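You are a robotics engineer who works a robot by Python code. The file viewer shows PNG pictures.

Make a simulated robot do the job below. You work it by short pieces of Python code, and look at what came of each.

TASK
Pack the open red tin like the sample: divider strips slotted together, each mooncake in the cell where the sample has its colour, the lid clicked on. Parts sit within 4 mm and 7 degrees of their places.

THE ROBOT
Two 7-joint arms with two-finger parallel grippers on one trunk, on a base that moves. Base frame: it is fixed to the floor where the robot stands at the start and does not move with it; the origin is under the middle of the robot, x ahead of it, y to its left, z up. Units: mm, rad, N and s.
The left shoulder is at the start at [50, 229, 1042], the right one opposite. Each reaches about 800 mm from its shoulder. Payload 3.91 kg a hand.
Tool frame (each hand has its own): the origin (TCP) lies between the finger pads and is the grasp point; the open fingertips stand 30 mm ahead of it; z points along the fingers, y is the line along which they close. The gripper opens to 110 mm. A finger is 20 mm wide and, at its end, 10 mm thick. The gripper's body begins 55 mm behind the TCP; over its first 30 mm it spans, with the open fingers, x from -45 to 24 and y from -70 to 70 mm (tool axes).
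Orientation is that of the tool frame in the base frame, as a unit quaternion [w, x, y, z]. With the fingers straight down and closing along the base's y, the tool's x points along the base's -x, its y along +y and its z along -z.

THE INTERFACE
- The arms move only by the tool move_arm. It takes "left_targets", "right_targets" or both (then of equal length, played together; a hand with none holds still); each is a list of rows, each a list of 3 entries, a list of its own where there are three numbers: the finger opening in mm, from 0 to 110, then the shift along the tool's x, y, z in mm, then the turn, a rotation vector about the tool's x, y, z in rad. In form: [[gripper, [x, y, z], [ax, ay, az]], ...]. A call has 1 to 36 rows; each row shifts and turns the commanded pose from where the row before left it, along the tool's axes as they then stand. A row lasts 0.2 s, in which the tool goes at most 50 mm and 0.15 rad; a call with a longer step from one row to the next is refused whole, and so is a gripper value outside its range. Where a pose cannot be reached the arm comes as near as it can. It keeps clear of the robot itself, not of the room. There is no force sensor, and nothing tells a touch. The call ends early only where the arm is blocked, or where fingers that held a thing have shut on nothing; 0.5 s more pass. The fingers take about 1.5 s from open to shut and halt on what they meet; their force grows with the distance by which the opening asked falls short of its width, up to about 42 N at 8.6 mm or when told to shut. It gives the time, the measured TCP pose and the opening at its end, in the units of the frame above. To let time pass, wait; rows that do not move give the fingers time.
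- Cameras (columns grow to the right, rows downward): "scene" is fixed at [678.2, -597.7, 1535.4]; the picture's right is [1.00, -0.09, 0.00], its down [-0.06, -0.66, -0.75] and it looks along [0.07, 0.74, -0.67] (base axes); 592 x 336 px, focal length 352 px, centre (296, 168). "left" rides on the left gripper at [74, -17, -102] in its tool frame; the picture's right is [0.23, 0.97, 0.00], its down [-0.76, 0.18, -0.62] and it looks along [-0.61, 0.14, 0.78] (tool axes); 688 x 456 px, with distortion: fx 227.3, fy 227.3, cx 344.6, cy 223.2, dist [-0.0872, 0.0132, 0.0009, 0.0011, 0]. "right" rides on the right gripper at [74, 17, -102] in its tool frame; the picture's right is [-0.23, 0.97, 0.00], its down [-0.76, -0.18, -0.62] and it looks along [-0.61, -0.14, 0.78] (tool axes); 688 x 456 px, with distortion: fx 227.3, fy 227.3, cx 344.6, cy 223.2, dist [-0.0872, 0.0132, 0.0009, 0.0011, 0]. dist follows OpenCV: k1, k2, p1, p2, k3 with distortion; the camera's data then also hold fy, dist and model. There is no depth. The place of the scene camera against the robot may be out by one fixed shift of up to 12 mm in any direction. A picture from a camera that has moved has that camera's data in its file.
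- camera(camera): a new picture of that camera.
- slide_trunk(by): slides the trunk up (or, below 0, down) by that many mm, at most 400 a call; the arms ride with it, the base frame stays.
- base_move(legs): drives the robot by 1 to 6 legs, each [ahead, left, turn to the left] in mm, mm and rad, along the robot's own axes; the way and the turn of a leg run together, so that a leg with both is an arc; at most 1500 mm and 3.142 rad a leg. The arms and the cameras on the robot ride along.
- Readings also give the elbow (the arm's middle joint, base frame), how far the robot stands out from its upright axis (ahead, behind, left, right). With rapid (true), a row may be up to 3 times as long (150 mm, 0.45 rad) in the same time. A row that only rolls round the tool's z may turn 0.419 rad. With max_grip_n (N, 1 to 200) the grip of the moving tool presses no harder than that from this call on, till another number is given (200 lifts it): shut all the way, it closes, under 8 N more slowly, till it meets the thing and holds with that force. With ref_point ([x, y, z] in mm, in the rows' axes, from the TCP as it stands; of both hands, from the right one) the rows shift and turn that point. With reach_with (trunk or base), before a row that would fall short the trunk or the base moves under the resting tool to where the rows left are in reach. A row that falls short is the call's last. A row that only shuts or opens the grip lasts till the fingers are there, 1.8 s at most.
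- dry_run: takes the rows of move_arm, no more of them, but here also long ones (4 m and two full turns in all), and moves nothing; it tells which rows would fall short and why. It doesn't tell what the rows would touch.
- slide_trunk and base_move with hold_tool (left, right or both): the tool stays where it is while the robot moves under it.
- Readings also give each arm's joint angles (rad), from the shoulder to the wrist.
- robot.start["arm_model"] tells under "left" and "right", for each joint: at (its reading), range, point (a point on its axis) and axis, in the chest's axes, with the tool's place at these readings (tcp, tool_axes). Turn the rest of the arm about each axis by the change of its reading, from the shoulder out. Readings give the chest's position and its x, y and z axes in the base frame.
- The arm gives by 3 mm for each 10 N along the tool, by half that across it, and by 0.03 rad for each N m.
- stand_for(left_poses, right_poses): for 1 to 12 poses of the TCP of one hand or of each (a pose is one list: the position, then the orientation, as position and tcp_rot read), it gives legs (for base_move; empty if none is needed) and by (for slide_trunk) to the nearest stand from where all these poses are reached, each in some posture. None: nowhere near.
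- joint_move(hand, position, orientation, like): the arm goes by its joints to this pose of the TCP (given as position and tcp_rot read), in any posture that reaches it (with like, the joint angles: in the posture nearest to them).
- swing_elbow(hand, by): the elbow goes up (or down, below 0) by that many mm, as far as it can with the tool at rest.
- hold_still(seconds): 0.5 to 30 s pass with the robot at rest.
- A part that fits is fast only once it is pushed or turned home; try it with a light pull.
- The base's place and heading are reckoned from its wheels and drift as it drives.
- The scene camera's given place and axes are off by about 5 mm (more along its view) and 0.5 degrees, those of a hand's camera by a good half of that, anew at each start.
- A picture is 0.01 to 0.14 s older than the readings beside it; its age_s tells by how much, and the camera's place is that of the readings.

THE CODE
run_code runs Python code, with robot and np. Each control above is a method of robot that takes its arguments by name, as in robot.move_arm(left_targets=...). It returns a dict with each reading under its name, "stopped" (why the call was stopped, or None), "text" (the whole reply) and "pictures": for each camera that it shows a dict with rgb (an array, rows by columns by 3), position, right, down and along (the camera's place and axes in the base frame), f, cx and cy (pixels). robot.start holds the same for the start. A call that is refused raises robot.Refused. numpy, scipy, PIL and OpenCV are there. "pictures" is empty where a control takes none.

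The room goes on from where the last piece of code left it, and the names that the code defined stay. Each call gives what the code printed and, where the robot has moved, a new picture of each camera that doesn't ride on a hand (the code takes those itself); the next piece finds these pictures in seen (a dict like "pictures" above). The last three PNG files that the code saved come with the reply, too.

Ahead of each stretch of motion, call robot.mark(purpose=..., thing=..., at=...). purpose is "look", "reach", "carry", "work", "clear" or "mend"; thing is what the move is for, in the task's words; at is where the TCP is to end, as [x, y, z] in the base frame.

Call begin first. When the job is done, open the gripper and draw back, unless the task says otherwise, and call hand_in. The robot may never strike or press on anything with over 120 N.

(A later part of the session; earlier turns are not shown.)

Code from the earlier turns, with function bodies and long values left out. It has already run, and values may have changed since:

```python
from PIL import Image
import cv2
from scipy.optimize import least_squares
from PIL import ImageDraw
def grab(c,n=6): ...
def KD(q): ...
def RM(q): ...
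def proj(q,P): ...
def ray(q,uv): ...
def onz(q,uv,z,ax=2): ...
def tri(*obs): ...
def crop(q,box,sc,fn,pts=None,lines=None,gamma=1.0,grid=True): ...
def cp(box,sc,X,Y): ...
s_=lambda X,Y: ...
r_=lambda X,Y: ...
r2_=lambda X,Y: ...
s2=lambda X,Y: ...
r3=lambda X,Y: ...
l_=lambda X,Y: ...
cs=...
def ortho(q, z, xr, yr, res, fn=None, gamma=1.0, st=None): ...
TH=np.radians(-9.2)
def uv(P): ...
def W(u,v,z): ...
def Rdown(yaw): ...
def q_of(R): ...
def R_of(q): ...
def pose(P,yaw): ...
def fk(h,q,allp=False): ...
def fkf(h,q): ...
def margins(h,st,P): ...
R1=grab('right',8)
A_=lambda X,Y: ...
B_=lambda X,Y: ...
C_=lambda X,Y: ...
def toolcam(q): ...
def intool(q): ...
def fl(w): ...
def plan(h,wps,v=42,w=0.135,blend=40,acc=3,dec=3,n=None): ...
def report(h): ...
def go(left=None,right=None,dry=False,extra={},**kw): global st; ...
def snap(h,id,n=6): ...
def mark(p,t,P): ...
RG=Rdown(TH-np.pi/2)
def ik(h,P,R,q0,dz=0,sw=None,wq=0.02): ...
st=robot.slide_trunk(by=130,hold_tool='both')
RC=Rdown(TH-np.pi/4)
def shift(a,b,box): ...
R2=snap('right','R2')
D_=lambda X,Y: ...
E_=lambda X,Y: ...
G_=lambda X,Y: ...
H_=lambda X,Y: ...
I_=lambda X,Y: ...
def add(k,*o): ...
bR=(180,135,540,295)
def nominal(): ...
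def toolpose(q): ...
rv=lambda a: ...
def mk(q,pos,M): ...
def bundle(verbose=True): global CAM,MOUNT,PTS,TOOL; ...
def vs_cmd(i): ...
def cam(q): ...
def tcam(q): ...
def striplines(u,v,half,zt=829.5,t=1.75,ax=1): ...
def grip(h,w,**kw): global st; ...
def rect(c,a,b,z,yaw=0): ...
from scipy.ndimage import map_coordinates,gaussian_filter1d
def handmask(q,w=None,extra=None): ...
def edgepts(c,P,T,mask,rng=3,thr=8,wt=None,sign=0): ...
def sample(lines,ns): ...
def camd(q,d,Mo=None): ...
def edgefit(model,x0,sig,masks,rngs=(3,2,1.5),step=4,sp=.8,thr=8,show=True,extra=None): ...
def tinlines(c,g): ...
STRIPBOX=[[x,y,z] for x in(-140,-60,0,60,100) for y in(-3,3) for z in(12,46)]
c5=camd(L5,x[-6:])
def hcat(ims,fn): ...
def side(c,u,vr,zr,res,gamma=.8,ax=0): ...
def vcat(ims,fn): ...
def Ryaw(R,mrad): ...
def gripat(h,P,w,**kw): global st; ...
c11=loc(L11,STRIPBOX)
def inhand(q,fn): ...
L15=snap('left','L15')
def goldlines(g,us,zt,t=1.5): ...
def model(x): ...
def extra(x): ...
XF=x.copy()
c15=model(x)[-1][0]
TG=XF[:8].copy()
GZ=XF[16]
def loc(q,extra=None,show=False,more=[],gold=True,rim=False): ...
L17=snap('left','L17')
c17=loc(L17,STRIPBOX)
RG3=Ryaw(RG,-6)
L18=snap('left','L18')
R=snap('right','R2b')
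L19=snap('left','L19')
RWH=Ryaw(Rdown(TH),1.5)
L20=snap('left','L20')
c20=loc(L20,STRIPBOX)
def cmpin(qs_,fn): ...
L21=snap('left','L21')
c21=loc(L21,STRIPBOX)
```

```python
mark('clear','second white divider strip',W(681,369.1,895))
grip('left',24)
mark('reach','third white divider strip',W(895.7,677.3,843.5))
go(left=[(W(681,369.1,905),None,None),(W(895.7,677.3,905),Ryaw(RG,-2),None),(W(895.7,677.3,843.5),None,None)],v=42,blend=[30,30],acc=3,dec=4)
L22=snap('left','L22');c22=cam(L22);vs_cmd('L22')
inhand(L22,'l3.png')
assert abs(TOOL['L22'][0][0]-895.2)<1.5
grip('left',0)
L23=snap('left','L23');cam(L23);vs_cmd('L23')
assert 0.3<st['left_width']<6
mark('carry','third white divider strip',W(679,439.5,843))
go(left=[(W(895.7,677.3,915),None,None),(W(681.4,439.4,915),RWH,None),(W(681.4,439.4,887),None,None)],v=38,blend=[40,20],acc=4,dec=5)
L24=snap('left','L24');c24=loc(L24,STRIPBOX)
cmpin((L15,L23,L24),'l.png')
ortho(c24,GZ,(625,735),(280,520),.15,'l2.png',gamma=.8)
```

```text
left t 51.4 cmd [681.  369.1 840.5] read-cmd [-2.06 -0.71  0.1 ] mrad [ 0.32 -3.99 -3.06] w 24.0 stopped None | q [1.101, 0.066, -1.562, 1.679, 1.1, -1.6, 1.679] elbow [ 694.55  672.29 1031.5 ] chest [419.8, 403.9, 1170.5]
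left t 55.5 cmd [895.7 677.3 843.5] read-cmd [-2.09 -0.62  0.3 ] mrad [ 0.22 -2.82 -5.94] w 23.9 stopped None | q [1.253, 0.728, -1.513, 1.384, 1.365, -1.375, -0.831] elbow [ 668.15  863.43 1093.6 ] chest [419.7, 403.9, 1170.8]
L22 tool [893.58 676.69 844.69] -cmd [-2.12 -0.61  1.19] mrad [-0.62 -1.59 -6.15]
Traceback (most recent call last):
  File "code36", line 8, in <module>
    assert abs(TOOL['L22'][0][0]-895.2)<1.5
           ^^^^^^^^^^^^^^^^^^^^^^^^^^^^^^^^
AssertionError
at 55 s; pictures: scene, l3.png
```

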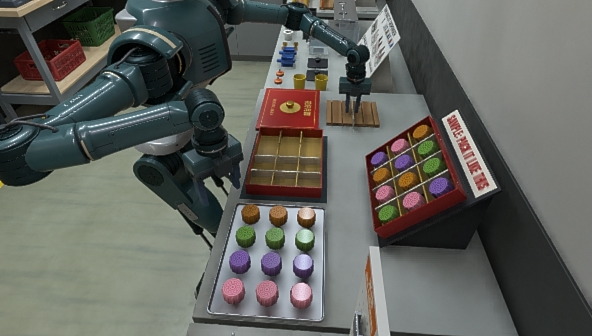

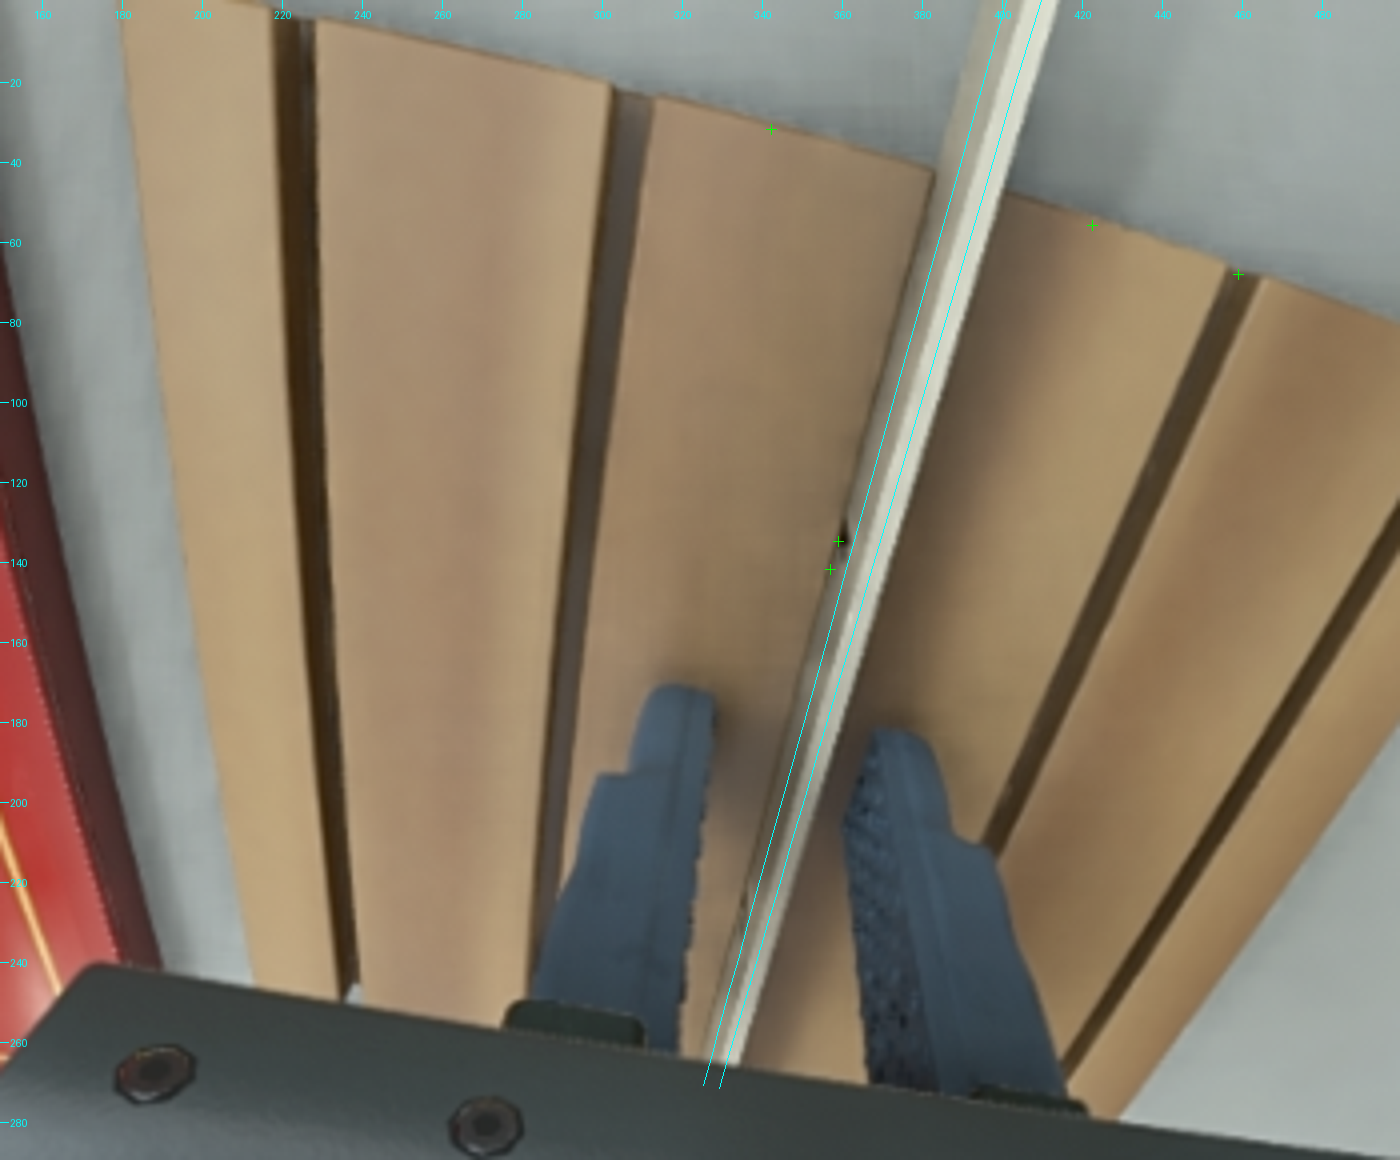

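```python
gripat('left',W(897.4,677.5,843.5),0)
L23=snap('left','L23');cam(L23);vs_cmd('L23')
assert 0.3<st['left_width']<6
mark('carry','third white divider strip',W(679,439.5,843))
go(left=[(W(897.4,677.5,915),None,None),(W(681.6,439.4,915),RWH,None),(W(681.6,439.4,887),None,None)],v=38,blend=[40,20],acc=4,dec=5)
L24=snap('left','L24');c24=loc(L24,STRIPBOX)
cmpin((L15,L23,L24),'l.png')
ortho(c24,GZ,(625,735),(280,520),.15,'l2.png',gamma=.8)
```

```text
left t 56.1 cmd [897.4 677.5 843.5] read-cmd [-1.7  -0.59  0.  ] mrad [ 0.    0.   -5.94] w 2.2 stopped None | q [1.253, 0.723, -1.511, 1.374, 1.367, -1.375, -0.838] elbow [ 662.57  858.48 1096.3 ] chest [419.5, 403.9, 1170.8]
L23 tool [896.17 676.92 843.69] -cmd [-1.23 -0.58  0.19] mrad [ 0.3   0.05 -5.6 ]
left t 59.9 cmd [681.6 439.4 887. ] read-cmd [-1.19 -1.28 -0.9 ] mrad [-2.15  1.83 -3.06] w 2.0 stopped None | q [1.169, 0.293, -1.497, 1.951, 1.197, -1.67, 1.702] elbow [ 702.18  738.36 1053.9 ] chest [419.9, 403.9, 1170.9]
L24 fit d [-1.14  0.52 -0.14  0.59  0.32 -1.43] tool [679.58 437.75 886.73] -cmd [-2.02 -1.65 -0.27] mrad vs cmd [-0.84  2.22 -4.9 ]
at 60 s; pictures: scene, l.png, l2.png
```

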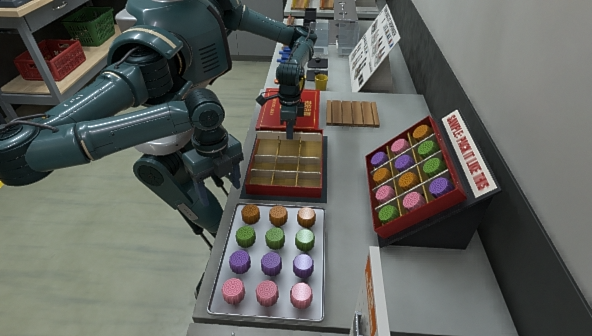

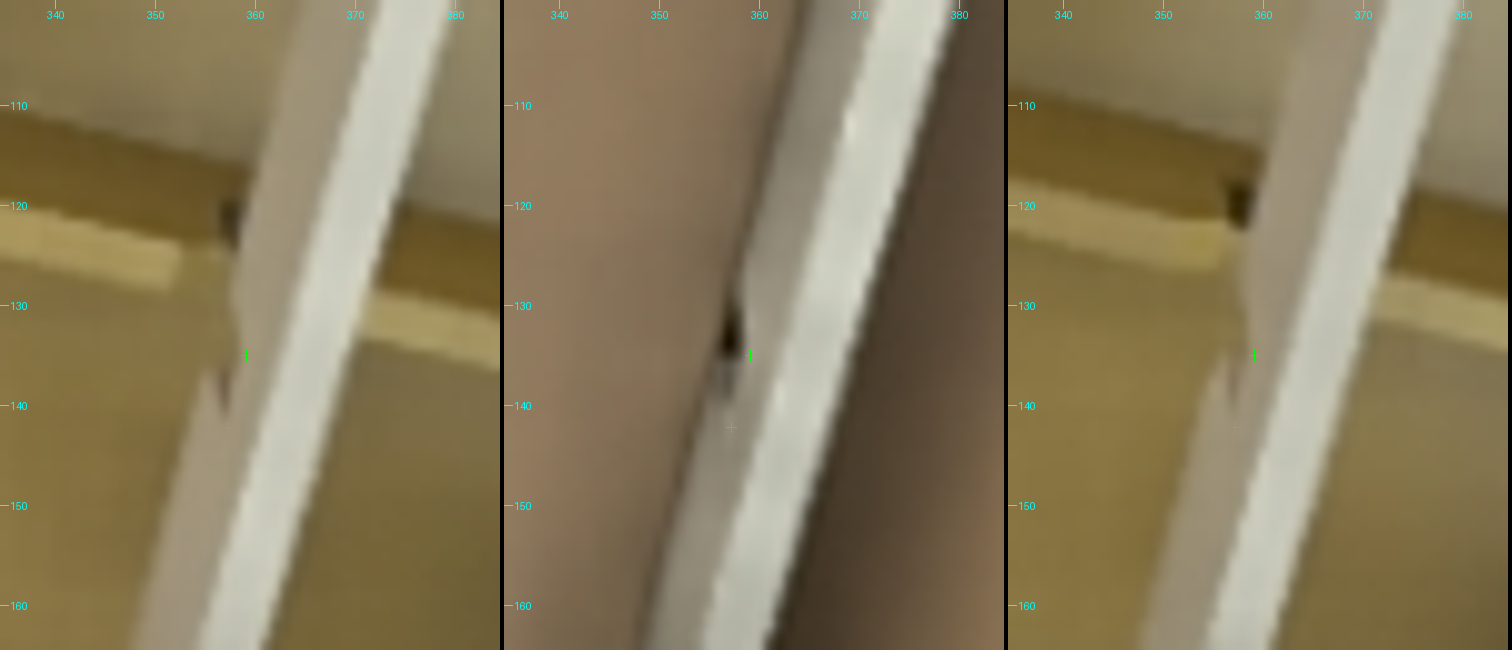

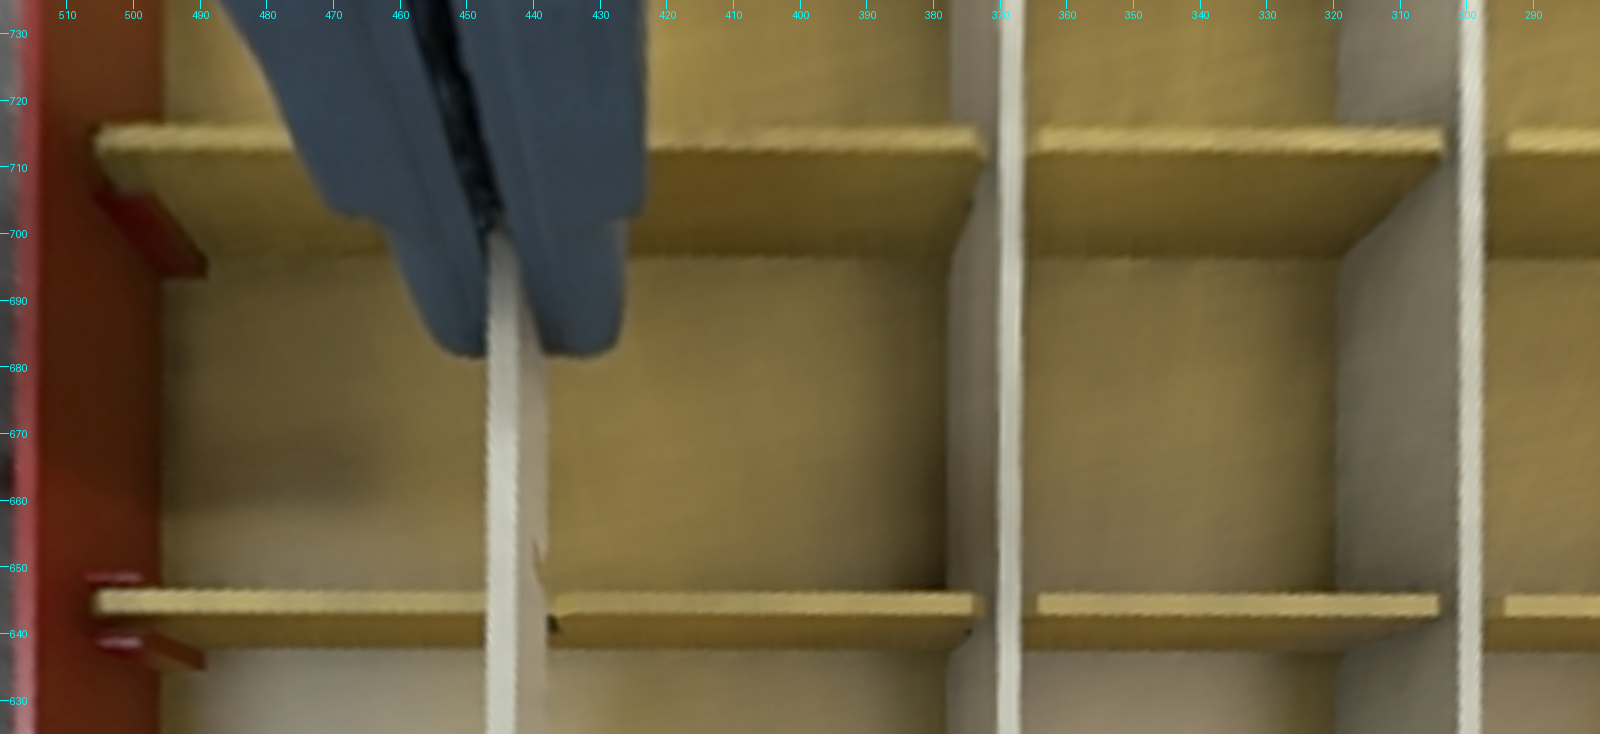

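```python
mark('work','third white divider strip',W(679.8,439.5,843))
go(left=[(W(681.8,440.8,884),None,None),(W(681.6,441.0,840.5),None,None)],v=8,blend=2,acc=3,dec=3)
L25=snap('left','L25');c25=loc(L25,STRIPBOX)
crop(c25,(0,0,560,290),3,'l2.png',gamma=.8)
R3=snap('right','R3',10);print(shift(R2,R3,(380,50,530,150)))
cR2=camd(R2,XF[23:29]);cR1=camd(R1,XF[17:23])
ims=[ortho(cR2,834,(PTS[k][0]-36,PTS[k][0]+36),(PTS[k][1]-36,PTS[k][1]+36),.12) for k in('o0','o1','g0')]
hcat(ims,'r.png')
# finger profile
t=tcam(L20)
ys=np.arange(-30,30,.06);zs=np.arange(-30,36,.06);Zz,Yy=np.meshgrid(zs,ys,indexing='ij')
p=proj(t,np.c_[np.full(Zz.size,9.6),Yy.ravel(),Zz.ravel()]).astype(np.float32)
im=Image.fromarray(cv2.remap((255*(L20['rgb']/255.)**.6).astype(np.uint8),p[:,0].reshape(Zz.shape),p[:,1].reshape(Zz.shape),cv2.INTER_CUBIC));d=ImageDraw.Draw(im)
for a in range(-25,36,5):
    d.line([(a+30)/.06,0,(a+30)/.06,1100],fill=(0,160,160));d.text(((a+30)/.06+2,2),str(a));d.line([0,(a+30)/.06,1000,(a+30)/.06],fill=(0,160,160));d.text((2,(a+30)/.06+2),str(a))
im.save('l.png')
```

```text
left t 61.7 cmd [681.6 441.  840.5] read-cmd [-1.41 -0.28  3.9 ] mrad [ 1.99  0.16 -1.07] w 2.0 stopped None | q [1.117, 0.302, -1.571, 1.901, 1.121, -1.583, 1.67] elbow [ 695.02  743.18 1041.  ] chest [419.5, 402.8, 1171.3]
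L25 fit d [-0.8  -1.37 -0.09 -0.66  1.51 -2.83] tool [679.97 439.69 845.21] -cmd [-1.63 -1.31  4.71] mrad vs cmd [ 0.39  1.49 -5.98]
[ 0.22 -0.26]
at 62 s; pictures: scene, l2.png, r.png, l.png
```

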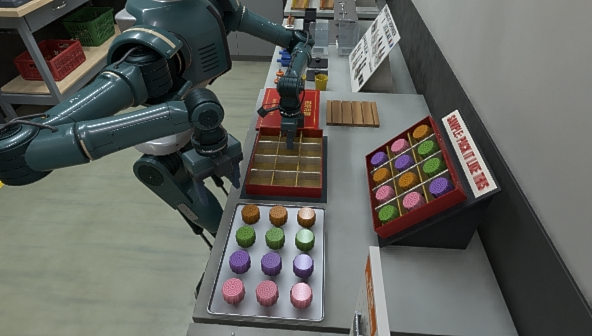

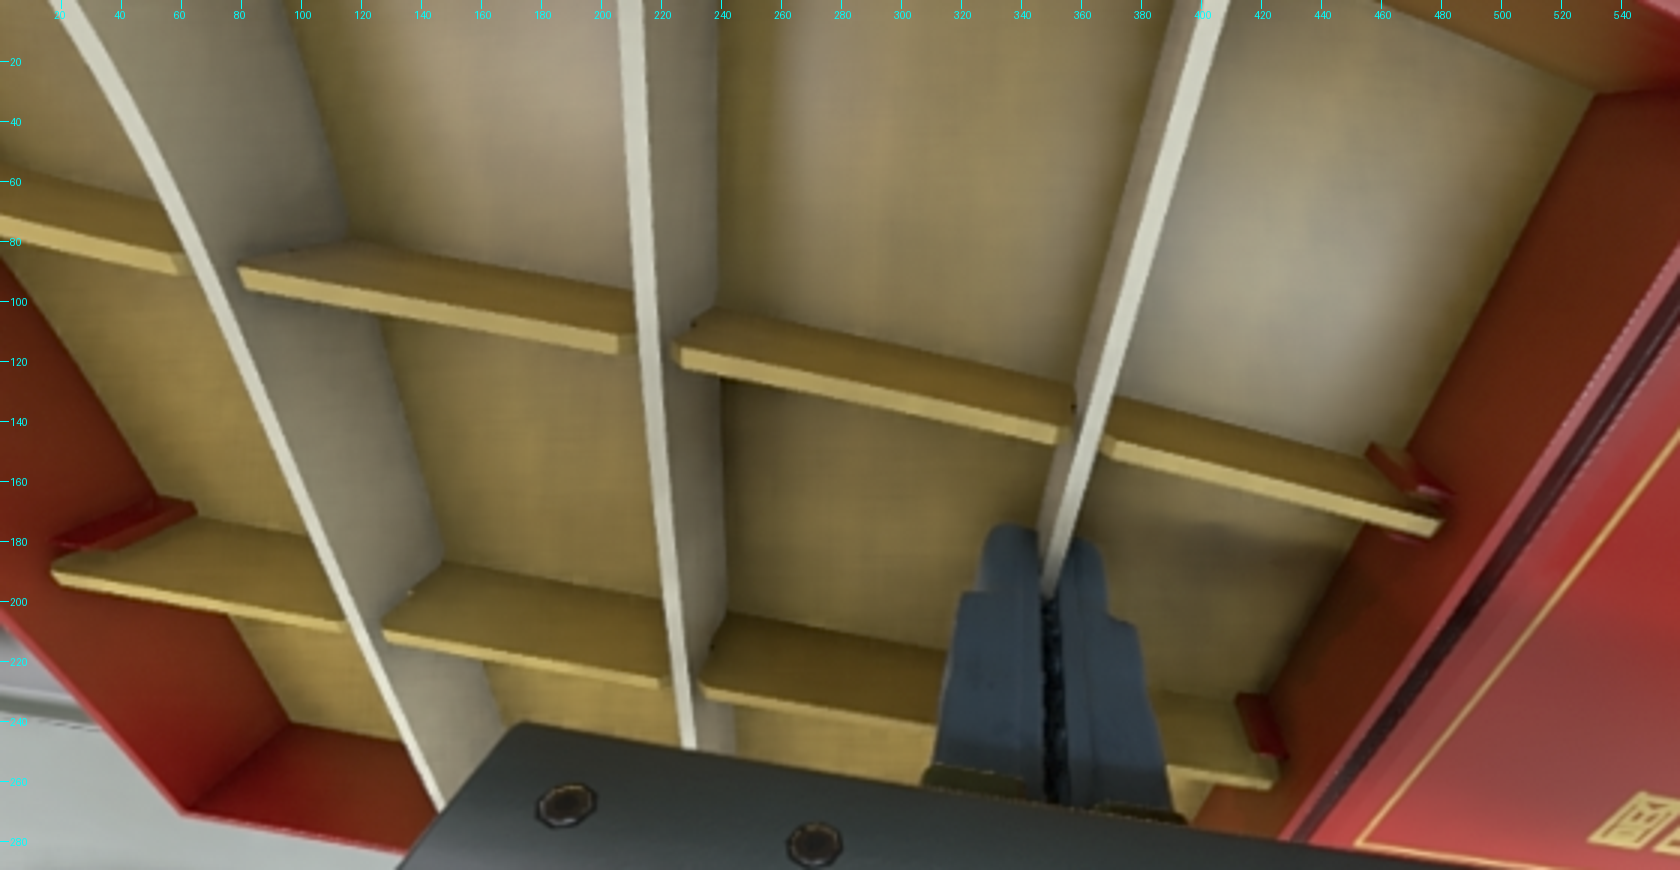

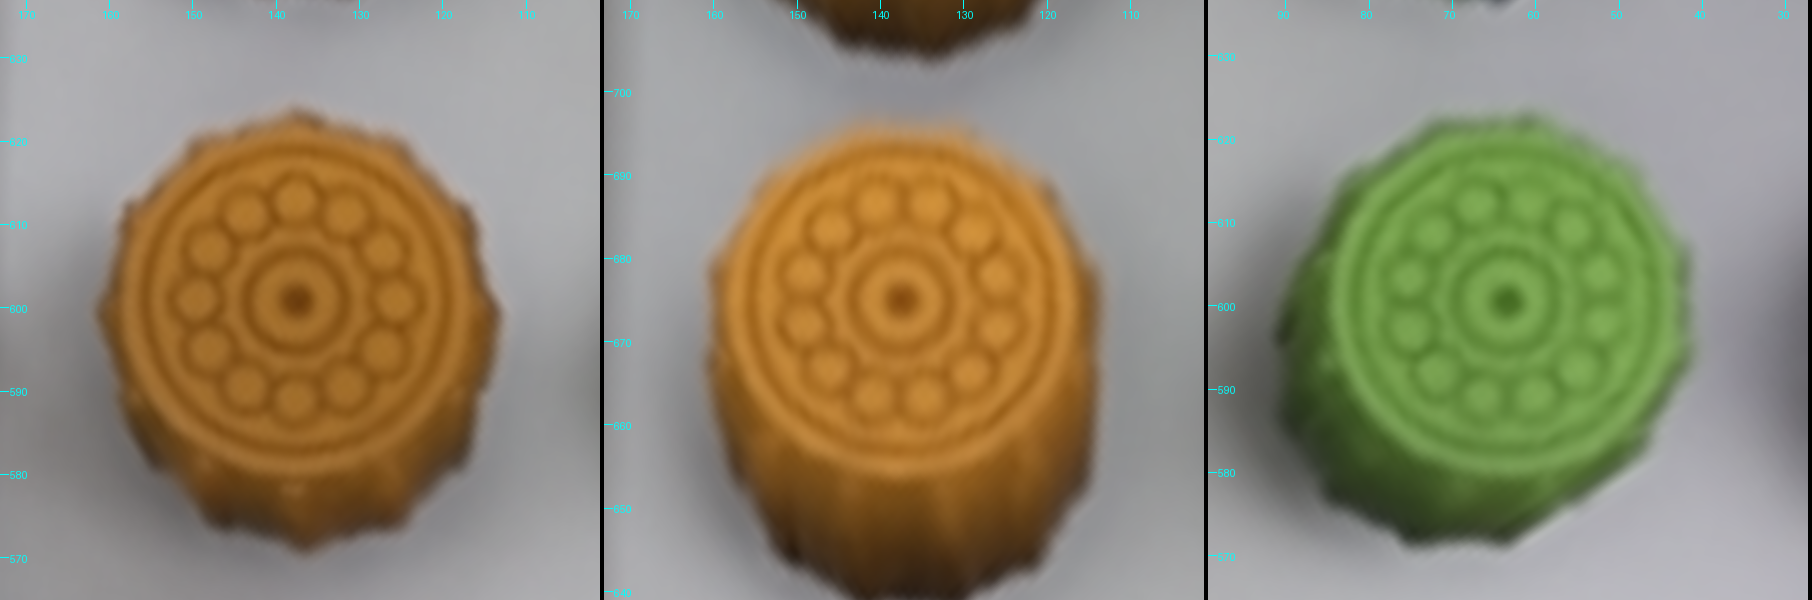

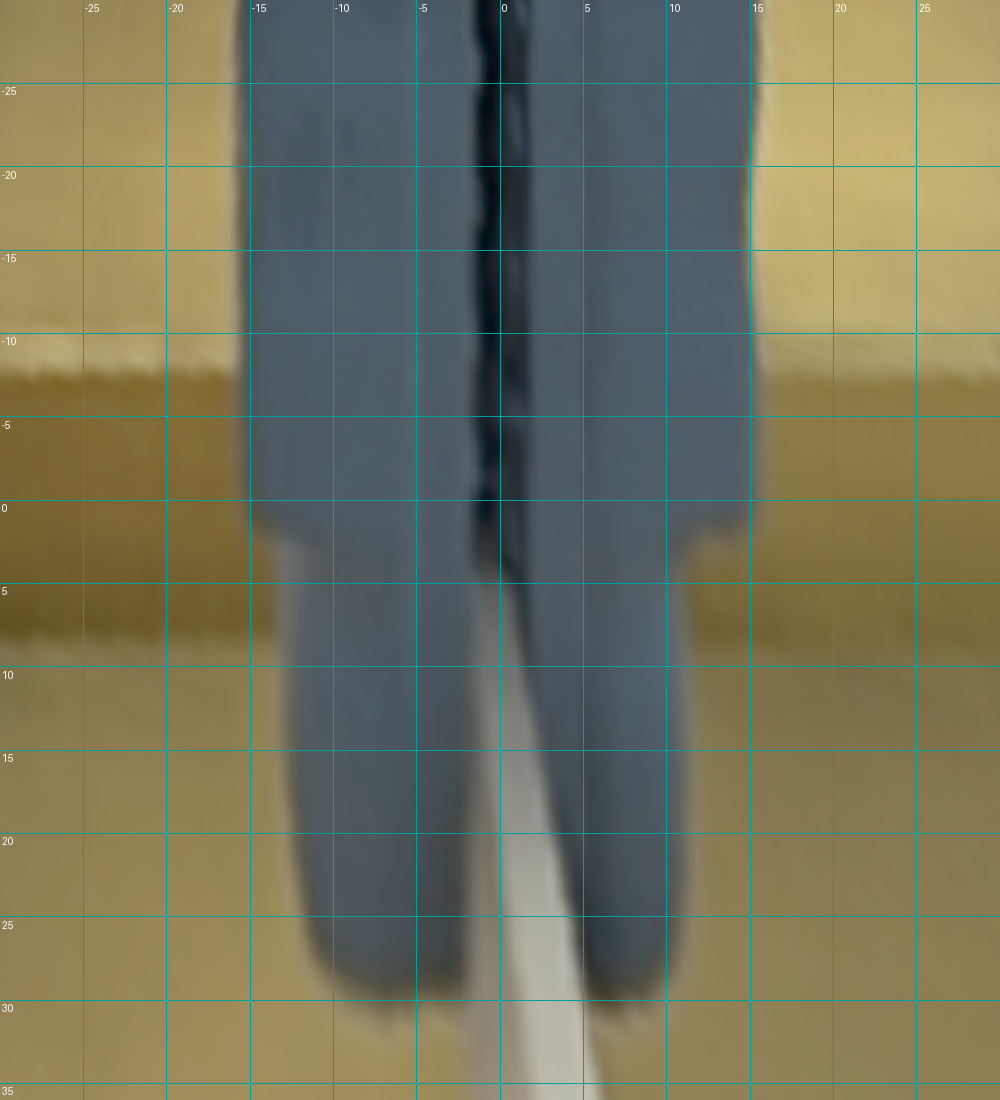

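```python
def phase(c,C,e1=np.array([1,0,0.]),e2=np.array([0,1,0.])):
    th=np.linspace(0,2*np.pi,240,endpoint=False);g=cv2.cvtColor(c['rgb'],cv2.COLOR_RGB2GRAY).astype(float);z=0
    for r in(11,12,13):
        p=proj(c,C+r*(np.cos(th)[:,None]*e1+np.sin(th)[:,None]*e2));v=map_coordinates(g,[p[:,1],p[:,0]],order=3,mode='nearest');z+=(v*np.exp(12j*th)).mean()/3
    return round(float(np.degrees(np.angle(z))/12),1),round(float(abs(z)),2)
for k in cs:
    print(k,'R1',phase(CAM['R1'],PTS[k]),'R2',phase(CAM['R2'],PTS[k]) if k not in('g1','v2','p2','g2') else '','S',phase(CAM['S0'],PTS[k]))
# sample plane
P1=tri((c5,(1247/2,605/2)),(c11,(1154/2,594/2)),(CAM['R1'],cp(bR,4,774,348)))
P2=tri((CAM['R2'],cp((520,150,688,370),7,729,502)),(CAM['R1'],cp(bR,4,504,415)),(CAM['S0'],cp((355,100,510,255),9,255,836)))
P3=tri((CAM['R2'],cp((520,150,688,370),7,976,1250)),(CAM['S0'],cp((355,100,510,255),9,750,768)))
P4=tri((CAM['R2'],cp((520,150,688,370),7,390,714)),(CAM['S0'],cp((355,100,510,255),9,285,1016)))
print(P1,P2,P3,P4)
e1=P3[0]-P4[0];e1/=np.linalg.norm(e1)
for P in(P2,P3,P4):print(phase(CAM['R2'],P[0],e1))
def circ(C,r,z,a0=0,a1=360,n=24):
    t=np.radians(np.linspace(a0,a1,n+1));K=np.c_[C[0]+r*np.cos(t),C[1]+r*np.sin(t),np.full(n+1,z)];return [(K[i],K[i+1]) for i in range(n)]
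print(onz(c15,[(233.5/2-.25,260/2-.25),(293.5/2-.25,430/2-.25),(131/2-.25,402/2-.25)],834))
crop(c15,(20,70,230,250),7,'l.png',gamma=.7,lines=sum([circ(PTS[k],23,801,80,220,8)+circ(PTS[k],21,834) for k in('o1','o2','g2')],[]))
crop(CAM['R2'],(290,110,530,260),6,'r.png',gamma=.7,lines=sum([circ(PTS[k],23,801,60,240,8) for k in('o2','v1','p1','p0','v0')],[]))
```

```text
o0 R1 (-0.1, 4.72) R2 (-0.2, 6.61) S (-0.8, 2.08)
o1 R1 (13.9, 3.23) R2 (13.8, 7.45) S (13.3, 2.82)
o2 R1 (6.8, 3.97) R2 (7.1, 7.06) S (7.0, 1.59)
g0 R1 (-13.1, 4.07) R2 (-13.2, 6.72) S (-12.4, 4.06)
g1 R1 (4.0, 2.81) R2  S (3.5, 3.16)
g2 R1 (10.5, 3.2) R2  S (10.6, 2.63)
v0 R1 (-9.1, 4.44) R2 (-9.0, 5.55) S (-8.6, 3.93)
v1 R1 (-3.3, 3.12) R2 (-3.2, 4.21) S (-3.2, 4.7)
v2 R1 (-10.0, 2.45) R2  S (-10.3, 2.21)
p0 R1 (9.8, 4.51) R2 (9.5, 5.67) S (9.6, 6.41)
p1 R1 (1.4, 3.2) R2 (0.9, 3.62) S (0.8, 6.11)
p2 R1 (-5.6, 2.3) R2  S (-6.2, 3.37)
(array([940.57, 322.3 , 880.57]), [0.4, 0.4, 0.0]) (array([944.62, 182.63, 877.3 ]), [0.7, 0.9, 0.2]) (array([1042.29,  112.18,  978.14]), [0.6, 0.6]) (array([944.61, 112.37, 878.04]), [0.5, 0.5])
(-0.2, 4.9)
(-0.0, 4.87)
(-0.2, 4.88)
[[675.29 136.74 834.  ]
 [749.52 136.45 834.  ]
 [749.3   62.22 834.  ]]
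at 62 s; pictures: l.png, r.png
```

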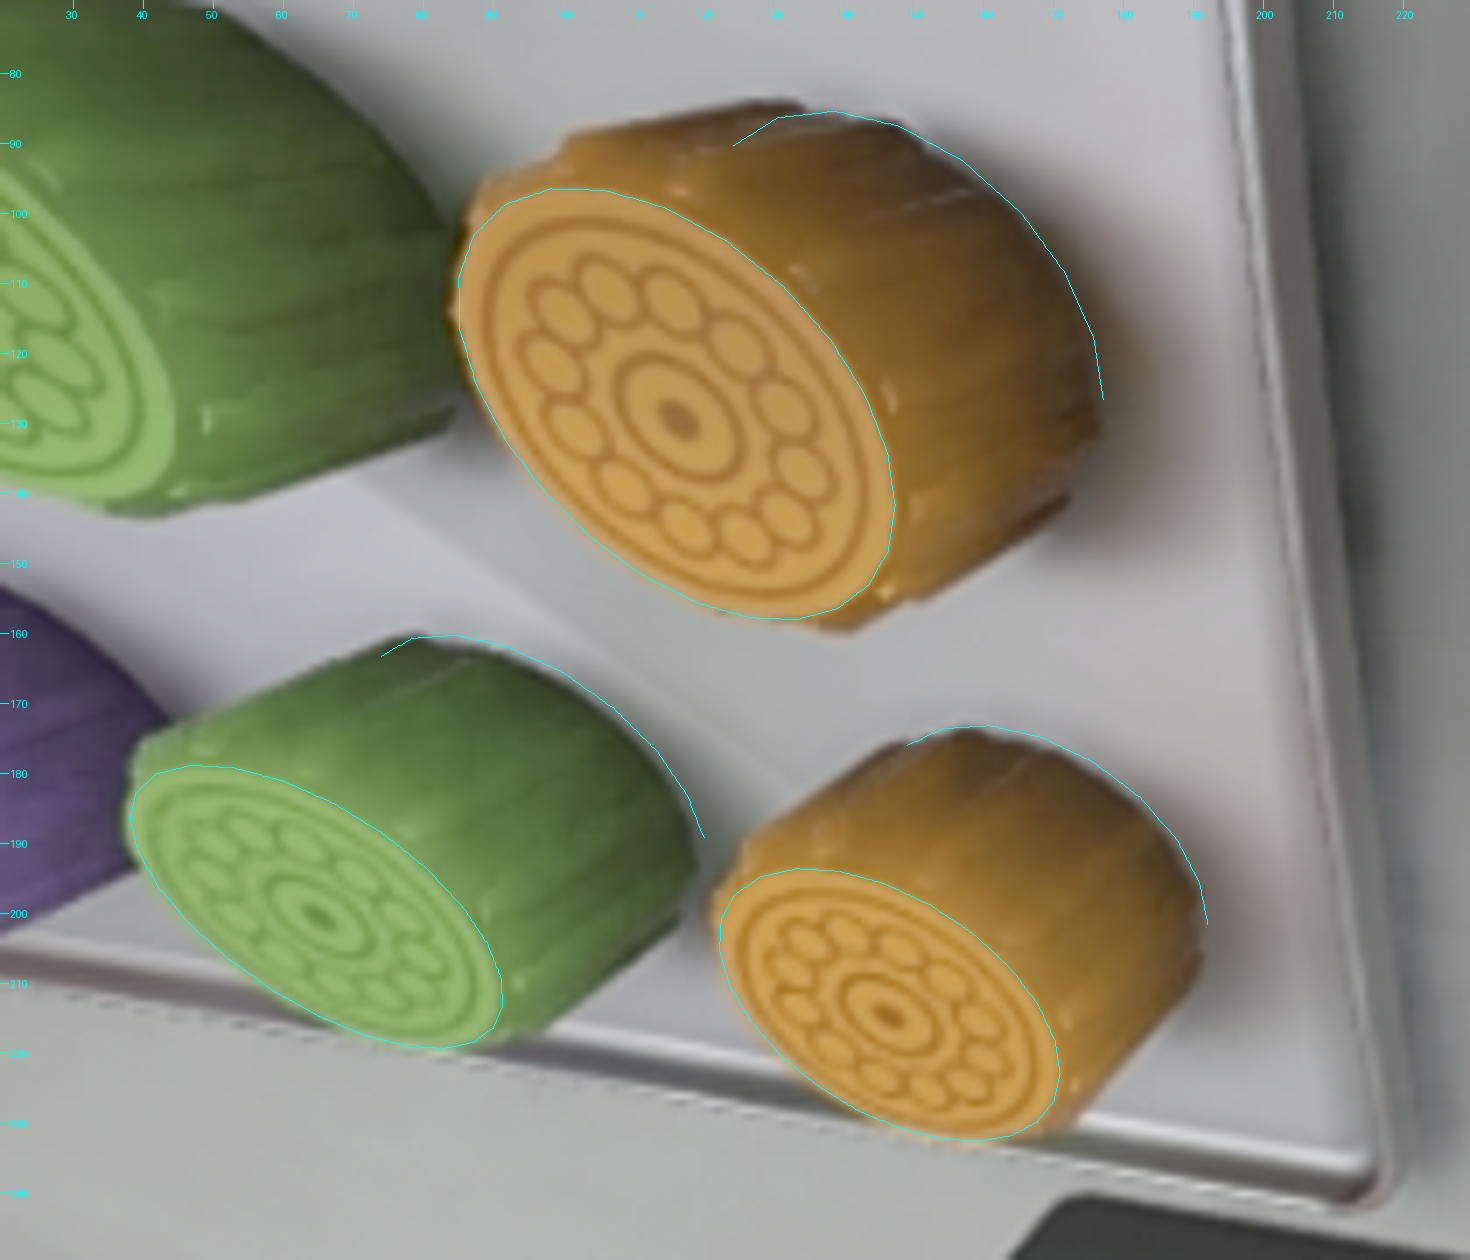

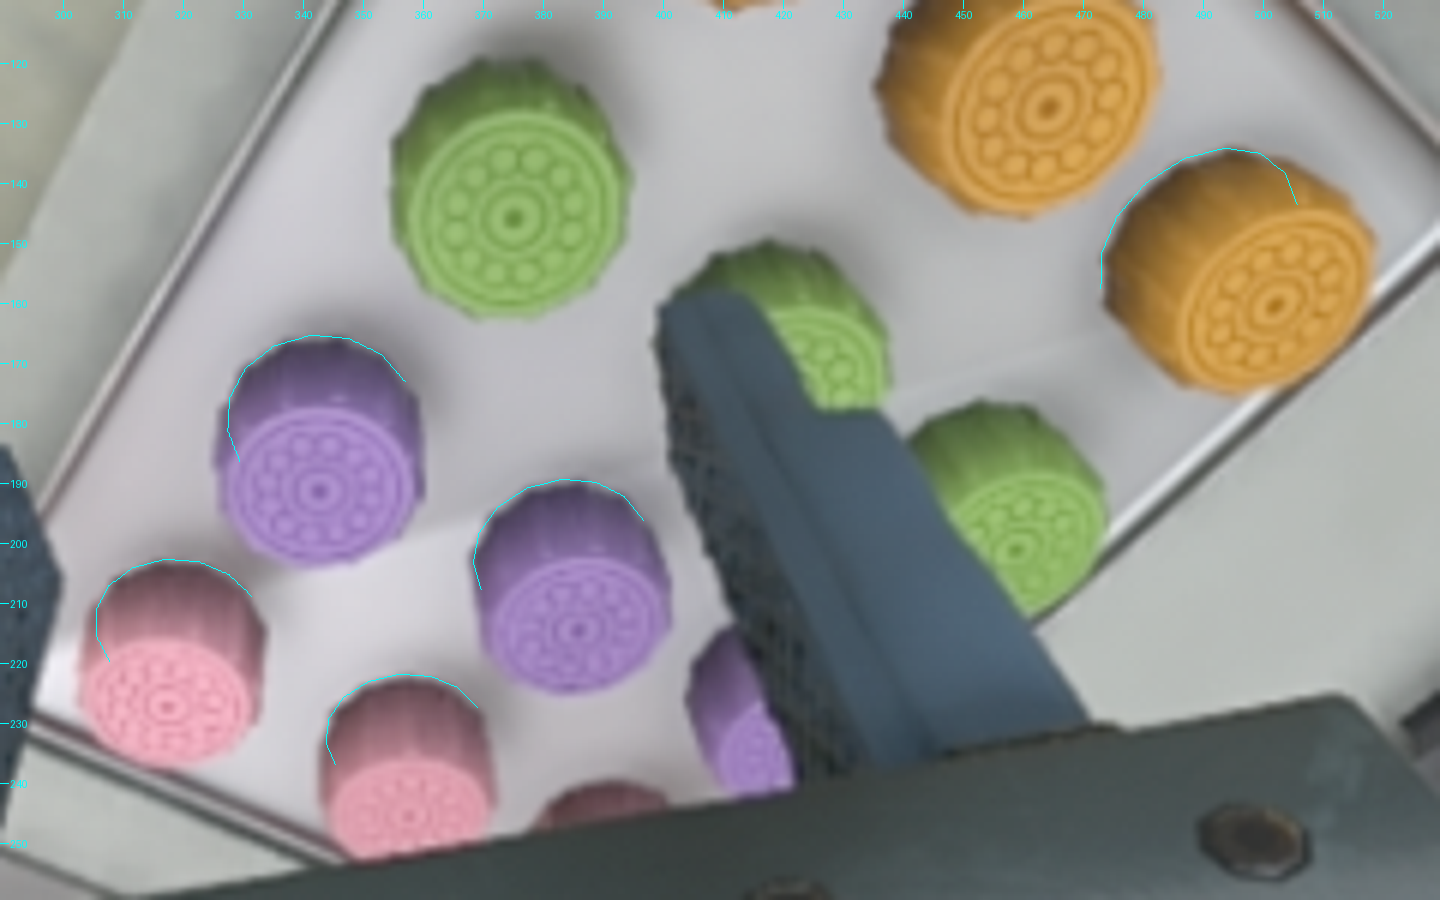

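```python
PH={'o0':-.1,'o1':13.8,'o2':7.0,'g0':-13.1,'g1':3.8,'g2':10.5,'v0':-9.0,'v1':-3.2,'v2':-10.1,'p0':9.6,'p1':1.0,'p2':-5.9}
def cell(r,c): return (np.array([TG[0],TG[1],0])+rv([0,0,TG[2]/1000])@[(r-1)*70,105-70*c,0])[:2]
JOBS=[('o2',2,0),('o1',1,2),('o0',0,1),('g0',0,3),('g1',2,1),('g2',2,2),('v2',2,3),('v1',1,1),('v0',0,0),('p0',0,2),('p1',1,0),('p2',1,3)]
NAME={'o':'orange','g':'green','v':'purple','p':'pink'}
lay=[['']*4 for _ in range(3)]
for k,r,c in JOBS:lay[2-r][c]=NAME[k[0]]
print(*lay,sep='\n')
Rpick=lambda k:Rdown(TH-np.pi/4+np.radians(PH[k]))
ZP=846;ZV=925
for k,r,c in JOBS:
    a=PTS[k];b=cell(r,c);print(k,b,end=' ')
    go(left=[(W(681.6,441,905),None,24),(W(659.3,693,905),None,50)]+[(W(659.3,693,905+(i%2)*60),None,50) for i in range(5)],right=[(W(a[0],a[1],900),Rpick(k),64),(W(a[0],a[1],ZP),None,None),(W(a[0],a[1],ZV),None,None),(W(*b,ZV),RC,None),(W(*b,ZP),None,None)],blend=[30,1,35,35,1,1,1],dry=True)
```

```text
['orange', 'green', 'green', 'purple']
['pink', 'purple', 'orange', 'pink']
['purple', 'orange', 'pink', 'green']
o2 [749.54 474.74] 20 rows every row is in reach
o1 [679.11 334.96] 16 rows every row is in reach
o0 [609.32 405.17] 16 rows every row is in reach
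g0 [608.89 265.17] 15 rows every row is in reach
g1 [749.32 404.74] 19 rows every row is in reach
g2 [749.11 334.74] 18 rows every row is in reach
v2 [748.89 264.74] 19 rows every row is in reach
v1 [679.32 404.96] 21 rows every row is in reach
v0 [609.54 475.17] 21 rows every row is in reach
p0 [609.11 335.17] 21 rows every row is in reach
p1 [679.54 474.96] 25 rows every row is in reach
p2 [678.89 264.96] 21 rows every row is in reach
at 62 s; pictures: scene
```

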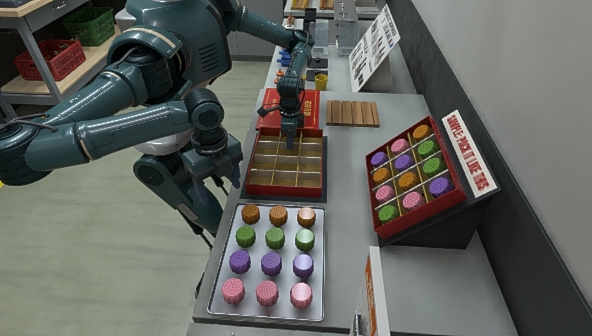

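```python
mark('clear','third white divider strip',W(659.3,693,905))
grip('left',24)
k='o2';a=PTS[k]
mark('reach','orange mooncake',W(a[0],a[1],ZP))
go(left=[(W(681.6,441,905),None,24),(W(660.5,693,905),None,50)],right=[(W(a[0],a[1],905),Rpick(k),64),(W(a[0],a[1],ZP),None,None)],blend=30,dec=4)
L26=snap('left','L26');R4=snap('right','R4');cr=cam(R4);vs_cmd('R4');cl_=cam(L26);vs_cmd('L26')
crop(cr,(0,0,688,456),2,'r.png',pts=[PTS[k] for k in cs],lines=circ(a,21,834))
crop(cl_,(0,0,688,456),2,'l.png',pts=[PTS[k] for k in PTS if k[:3] in('lid','kno','ch1','ch2','ch3')])
```

```text
left t 62.5 cmd [681.6 441.  840.5] read-cmd [-1.28 -0.46 -1.2 ] mrad [ 1.99  0.16 -1.07] w 23.9 stopped None | q [1.11, 0.304, -1.578, 1.897, 1.108, -1.574, 1.669] elbow [ 691.13  744.68 1036.2 ] chest [420.6, 403.0, 1171.3]
left t 64.9 cmd [660.5 693.  905. ] read-cmd [-0.97  0.37 -0.2 ] mrad [-1.67 -4.15 -5.05] w 50.1 stopped None | q [1.117, 1.258, -1.415, 2.421, 1.269, -1.489, 1.236] elbow [ 542.96  968.37 1123.3 ] chest [420.5, 403.0, 1171.5]
right t 64.9 cmd [748.85 136.97 846.  ] read-cmd [ 2.97  2.83 -1.3 ] mrad [-1.44  2.44  0.35] w 64.4 stopped None | q [1.333, 1.054, -1.712, 1.834, -1.784, 1.271, -1.733] elbow [ 525.08  -38.95 1129.5 ] chest [420.5, 403.0, 1171.5]
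R4 tool [750.64 139.93 844.74] -cmd [ 1.79  2.96 -1.26] mrad [-1.01  1.5   1.34]
L26 tool [659.65 692.6  904.67] -cmd [-0.85 -0.4  -0.33] mrad [-2.25 -3.82 -5.07]
at 65 s; pictures: scene, r.png, l.png
```

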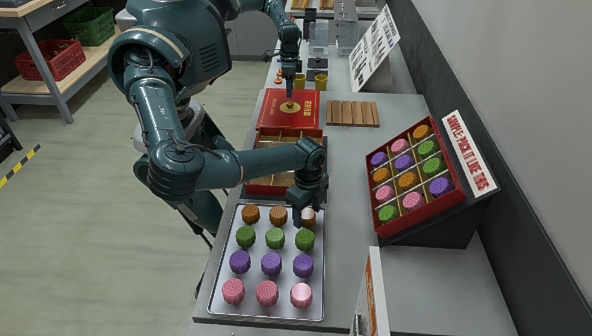

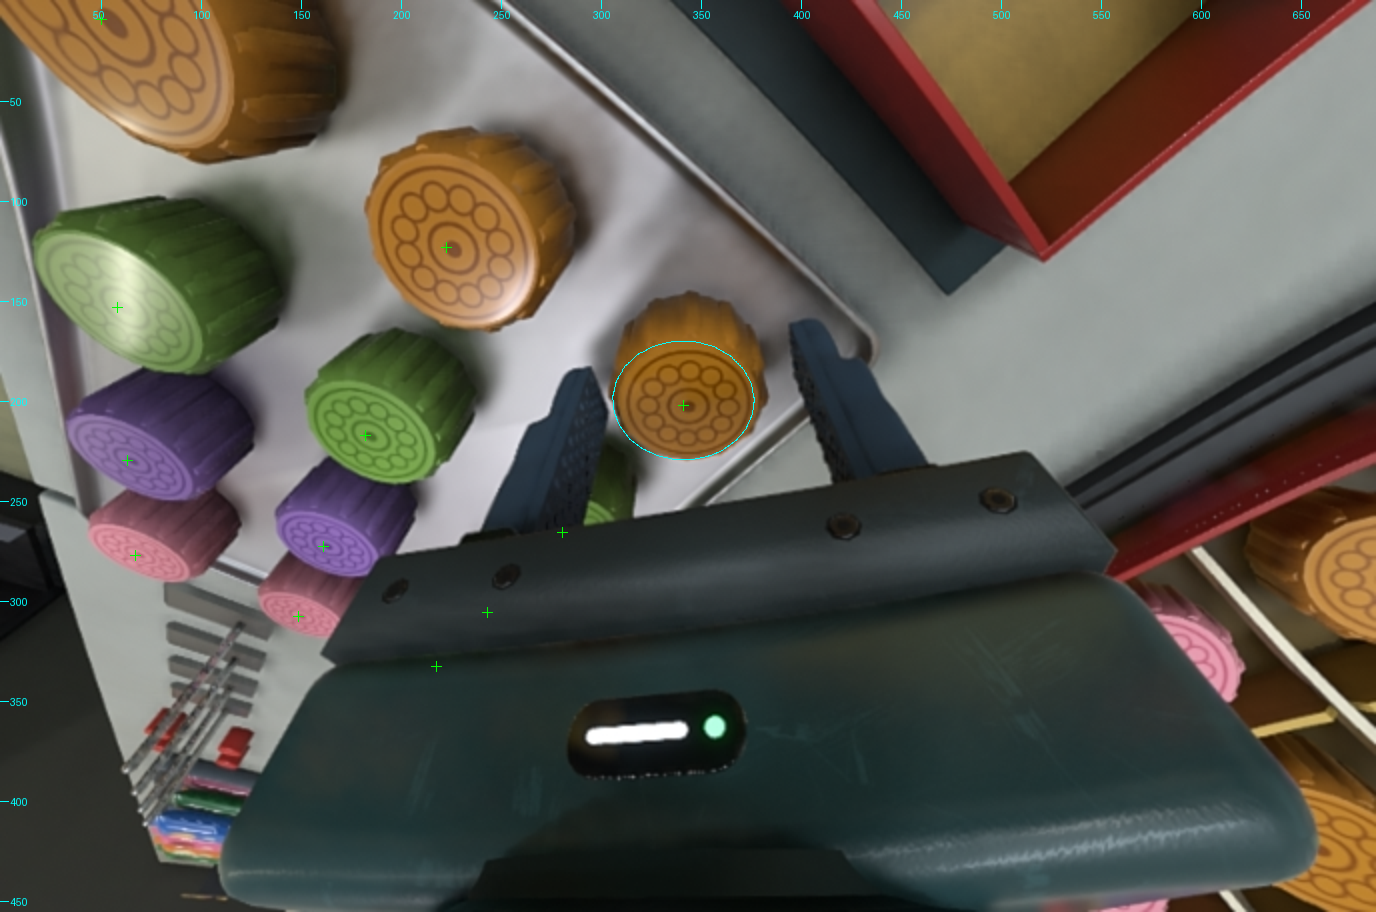

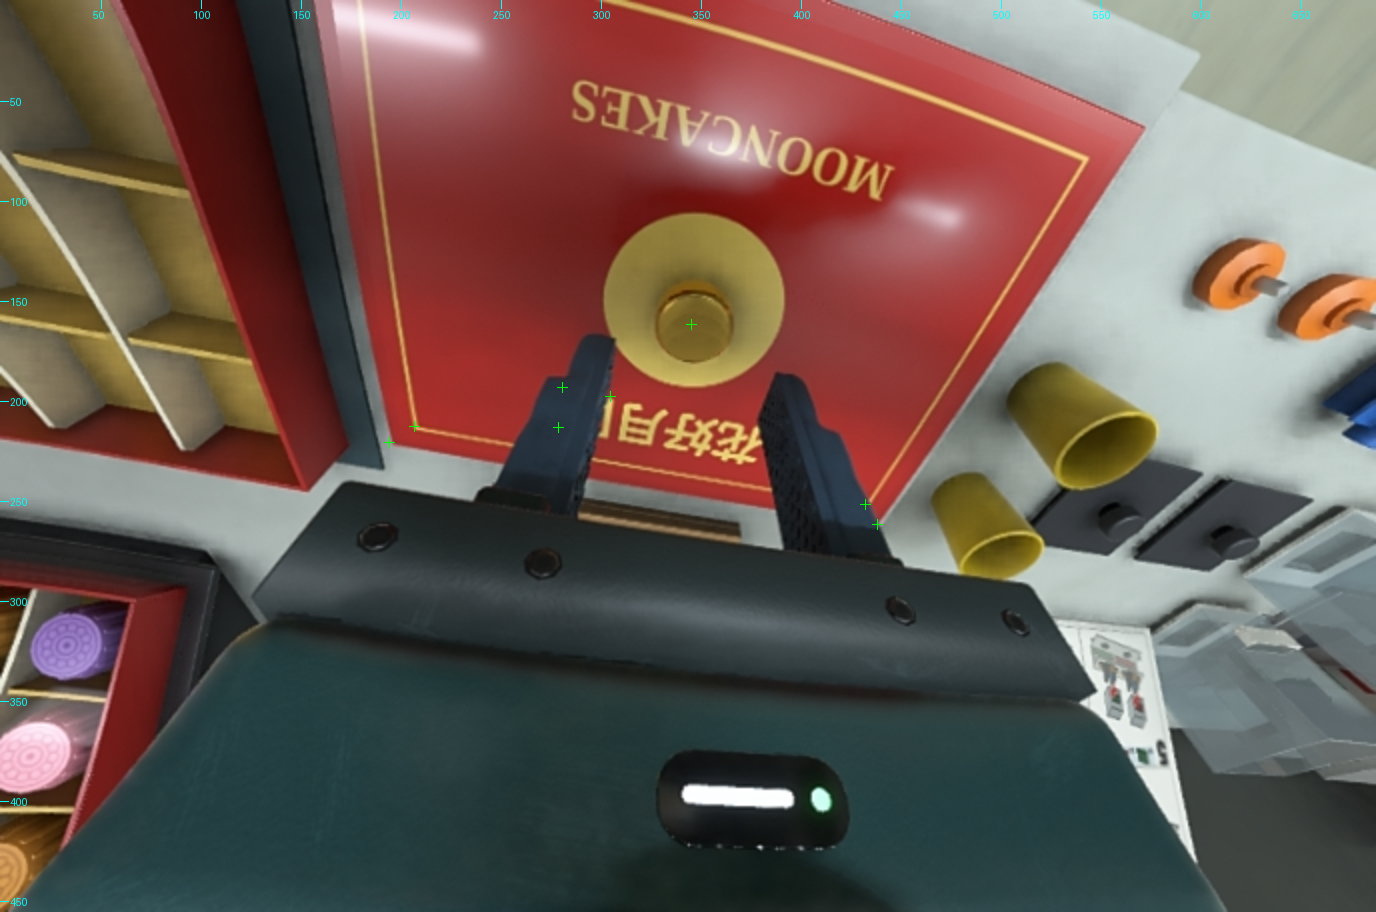

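```python
def fitcake(c,C0,R=18.0,freez=False,search=6,ret=False):
    g=cv2.GaussianBlur(cv2.cvtColor(c['rgb'],cv2.COLOR_RGB2GRAY).astype(np.float32),(0,0),.5);g=np.log(g+5)
    th=np.linspace(0,2*np.pi,72,endpoint=False);E=np.c_[np.cos(th),np.sin(th),0*th]
    def S(P): p=proj(c,P);return map_coordinates(g,[p[:,1],p[:,0]],order=1,mode='nearest')
    C0=np.array(C0,float);best=None
    pat=np.vstack([E*r for r in(R,R-1.7,R+1.7,6,4,8)]);wt=np.repeat([-2,1,1,-2,1,1],72)
    for dx in np.arange(-search,search+.1,.75):
        for dy in np.arange(-search,search+.1,.75):
            s=S(C0+[dx,dy,0]+pat)@wt/72
            if best is None or s>best[0]:best=(s,C0+[dx,dy,0])
    C=best[1];r=R
    for it in range(2):
        rs=r+np.arange(-1.3,1.31,.1);pr=gaussian_filter1d(np.array([S(C+E*a) for a in rs]),3,axis=0);i=pr.argmin(0);ok=(i>0)&(i<len(rs)-1)
        px=proj(c,C+E[ok]*rs[i[ok],None])
        if freez: f=lambda x:np.linalg.norm(onz(c,px,x[2])[:,:2]-x[:2],axis=1)-R;s=least_squares(f,C,loss='soft_l1',f_scale=.2);C=s.x
        else: Q=onz(c,px,C[2])[:,:2];s=least_squares(lambda x:np.linalg.norm(Q-x[:2],axis=1)-x[2],[C[0],C[1],r],loss='soft_l1',f_scale=.2);C=np.r_[s.x[:2],C[2]];r=s.x[2]
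    return C,round(float(r),2),round(float(best[0]),2),round(float(np.median(np.abs(s.fun))),2)
for k in('o2','o1','g1','g0','v1'):print(k,PTS[k],fitcake(cr,PTS[k]),fitcake(CAM['R2'],PTS[k]) if k!='g1' else '')
for k in('o2','o1','g2'):print(k,fitcake(c15,PTS[k]))
print(fitcake(tcam(R4),[0,0,11]))
```

```text
o2 [748.85 136.97 834.  ] (array([750.19, 137.74, 834.  ]), 17.91, 1.0, 0.01) (array([748.98, 136.86, 834.  ]), 17.95, 0.25, 0.12)
o1 [675.   137.17 834.02] (array([676.39, 137.88, 834.02]), 17.88, 0.96, 0.01) (array([675.06, 137.12, 834.02]), 17.94, 0.37, 0.11)
g1 [674.5   63.38 834.04] (array([676.25,  64.35, 834.04]), 17.85, 0.63, 0.0) 
g0 [600.69  63.32 834.  ] (array([602.67,  64.39, 834.  ]), 17.98, 0.21, 0.01) (array([600.85,  63.27, 834.  ]), 17.86, 0.32, 0.11)
v1 [674.45 -10.68 833.92] (array([676.06,  -9.32, 833.92]), 17.87, 0.31, 0.09) (array([674.26, -10.77, 833.92]), 17.79, 0.15, 0.2)
o2 (array([749.39, 136.58, 834.  ]), 18.06, 0.51, 0.11)
o1 (array([675.05, 136.96, 834.02]), 18.07, 0.79, 0.02)
g2 (array([749.15,  62.18, 833.93]), 18.06, 0.38, 0.08)
(array([-1.15, -2.03, 11.  ]), 17.95, 0.92, 0.01)
at 65 s; pictures: none, as the robot has not moved
```

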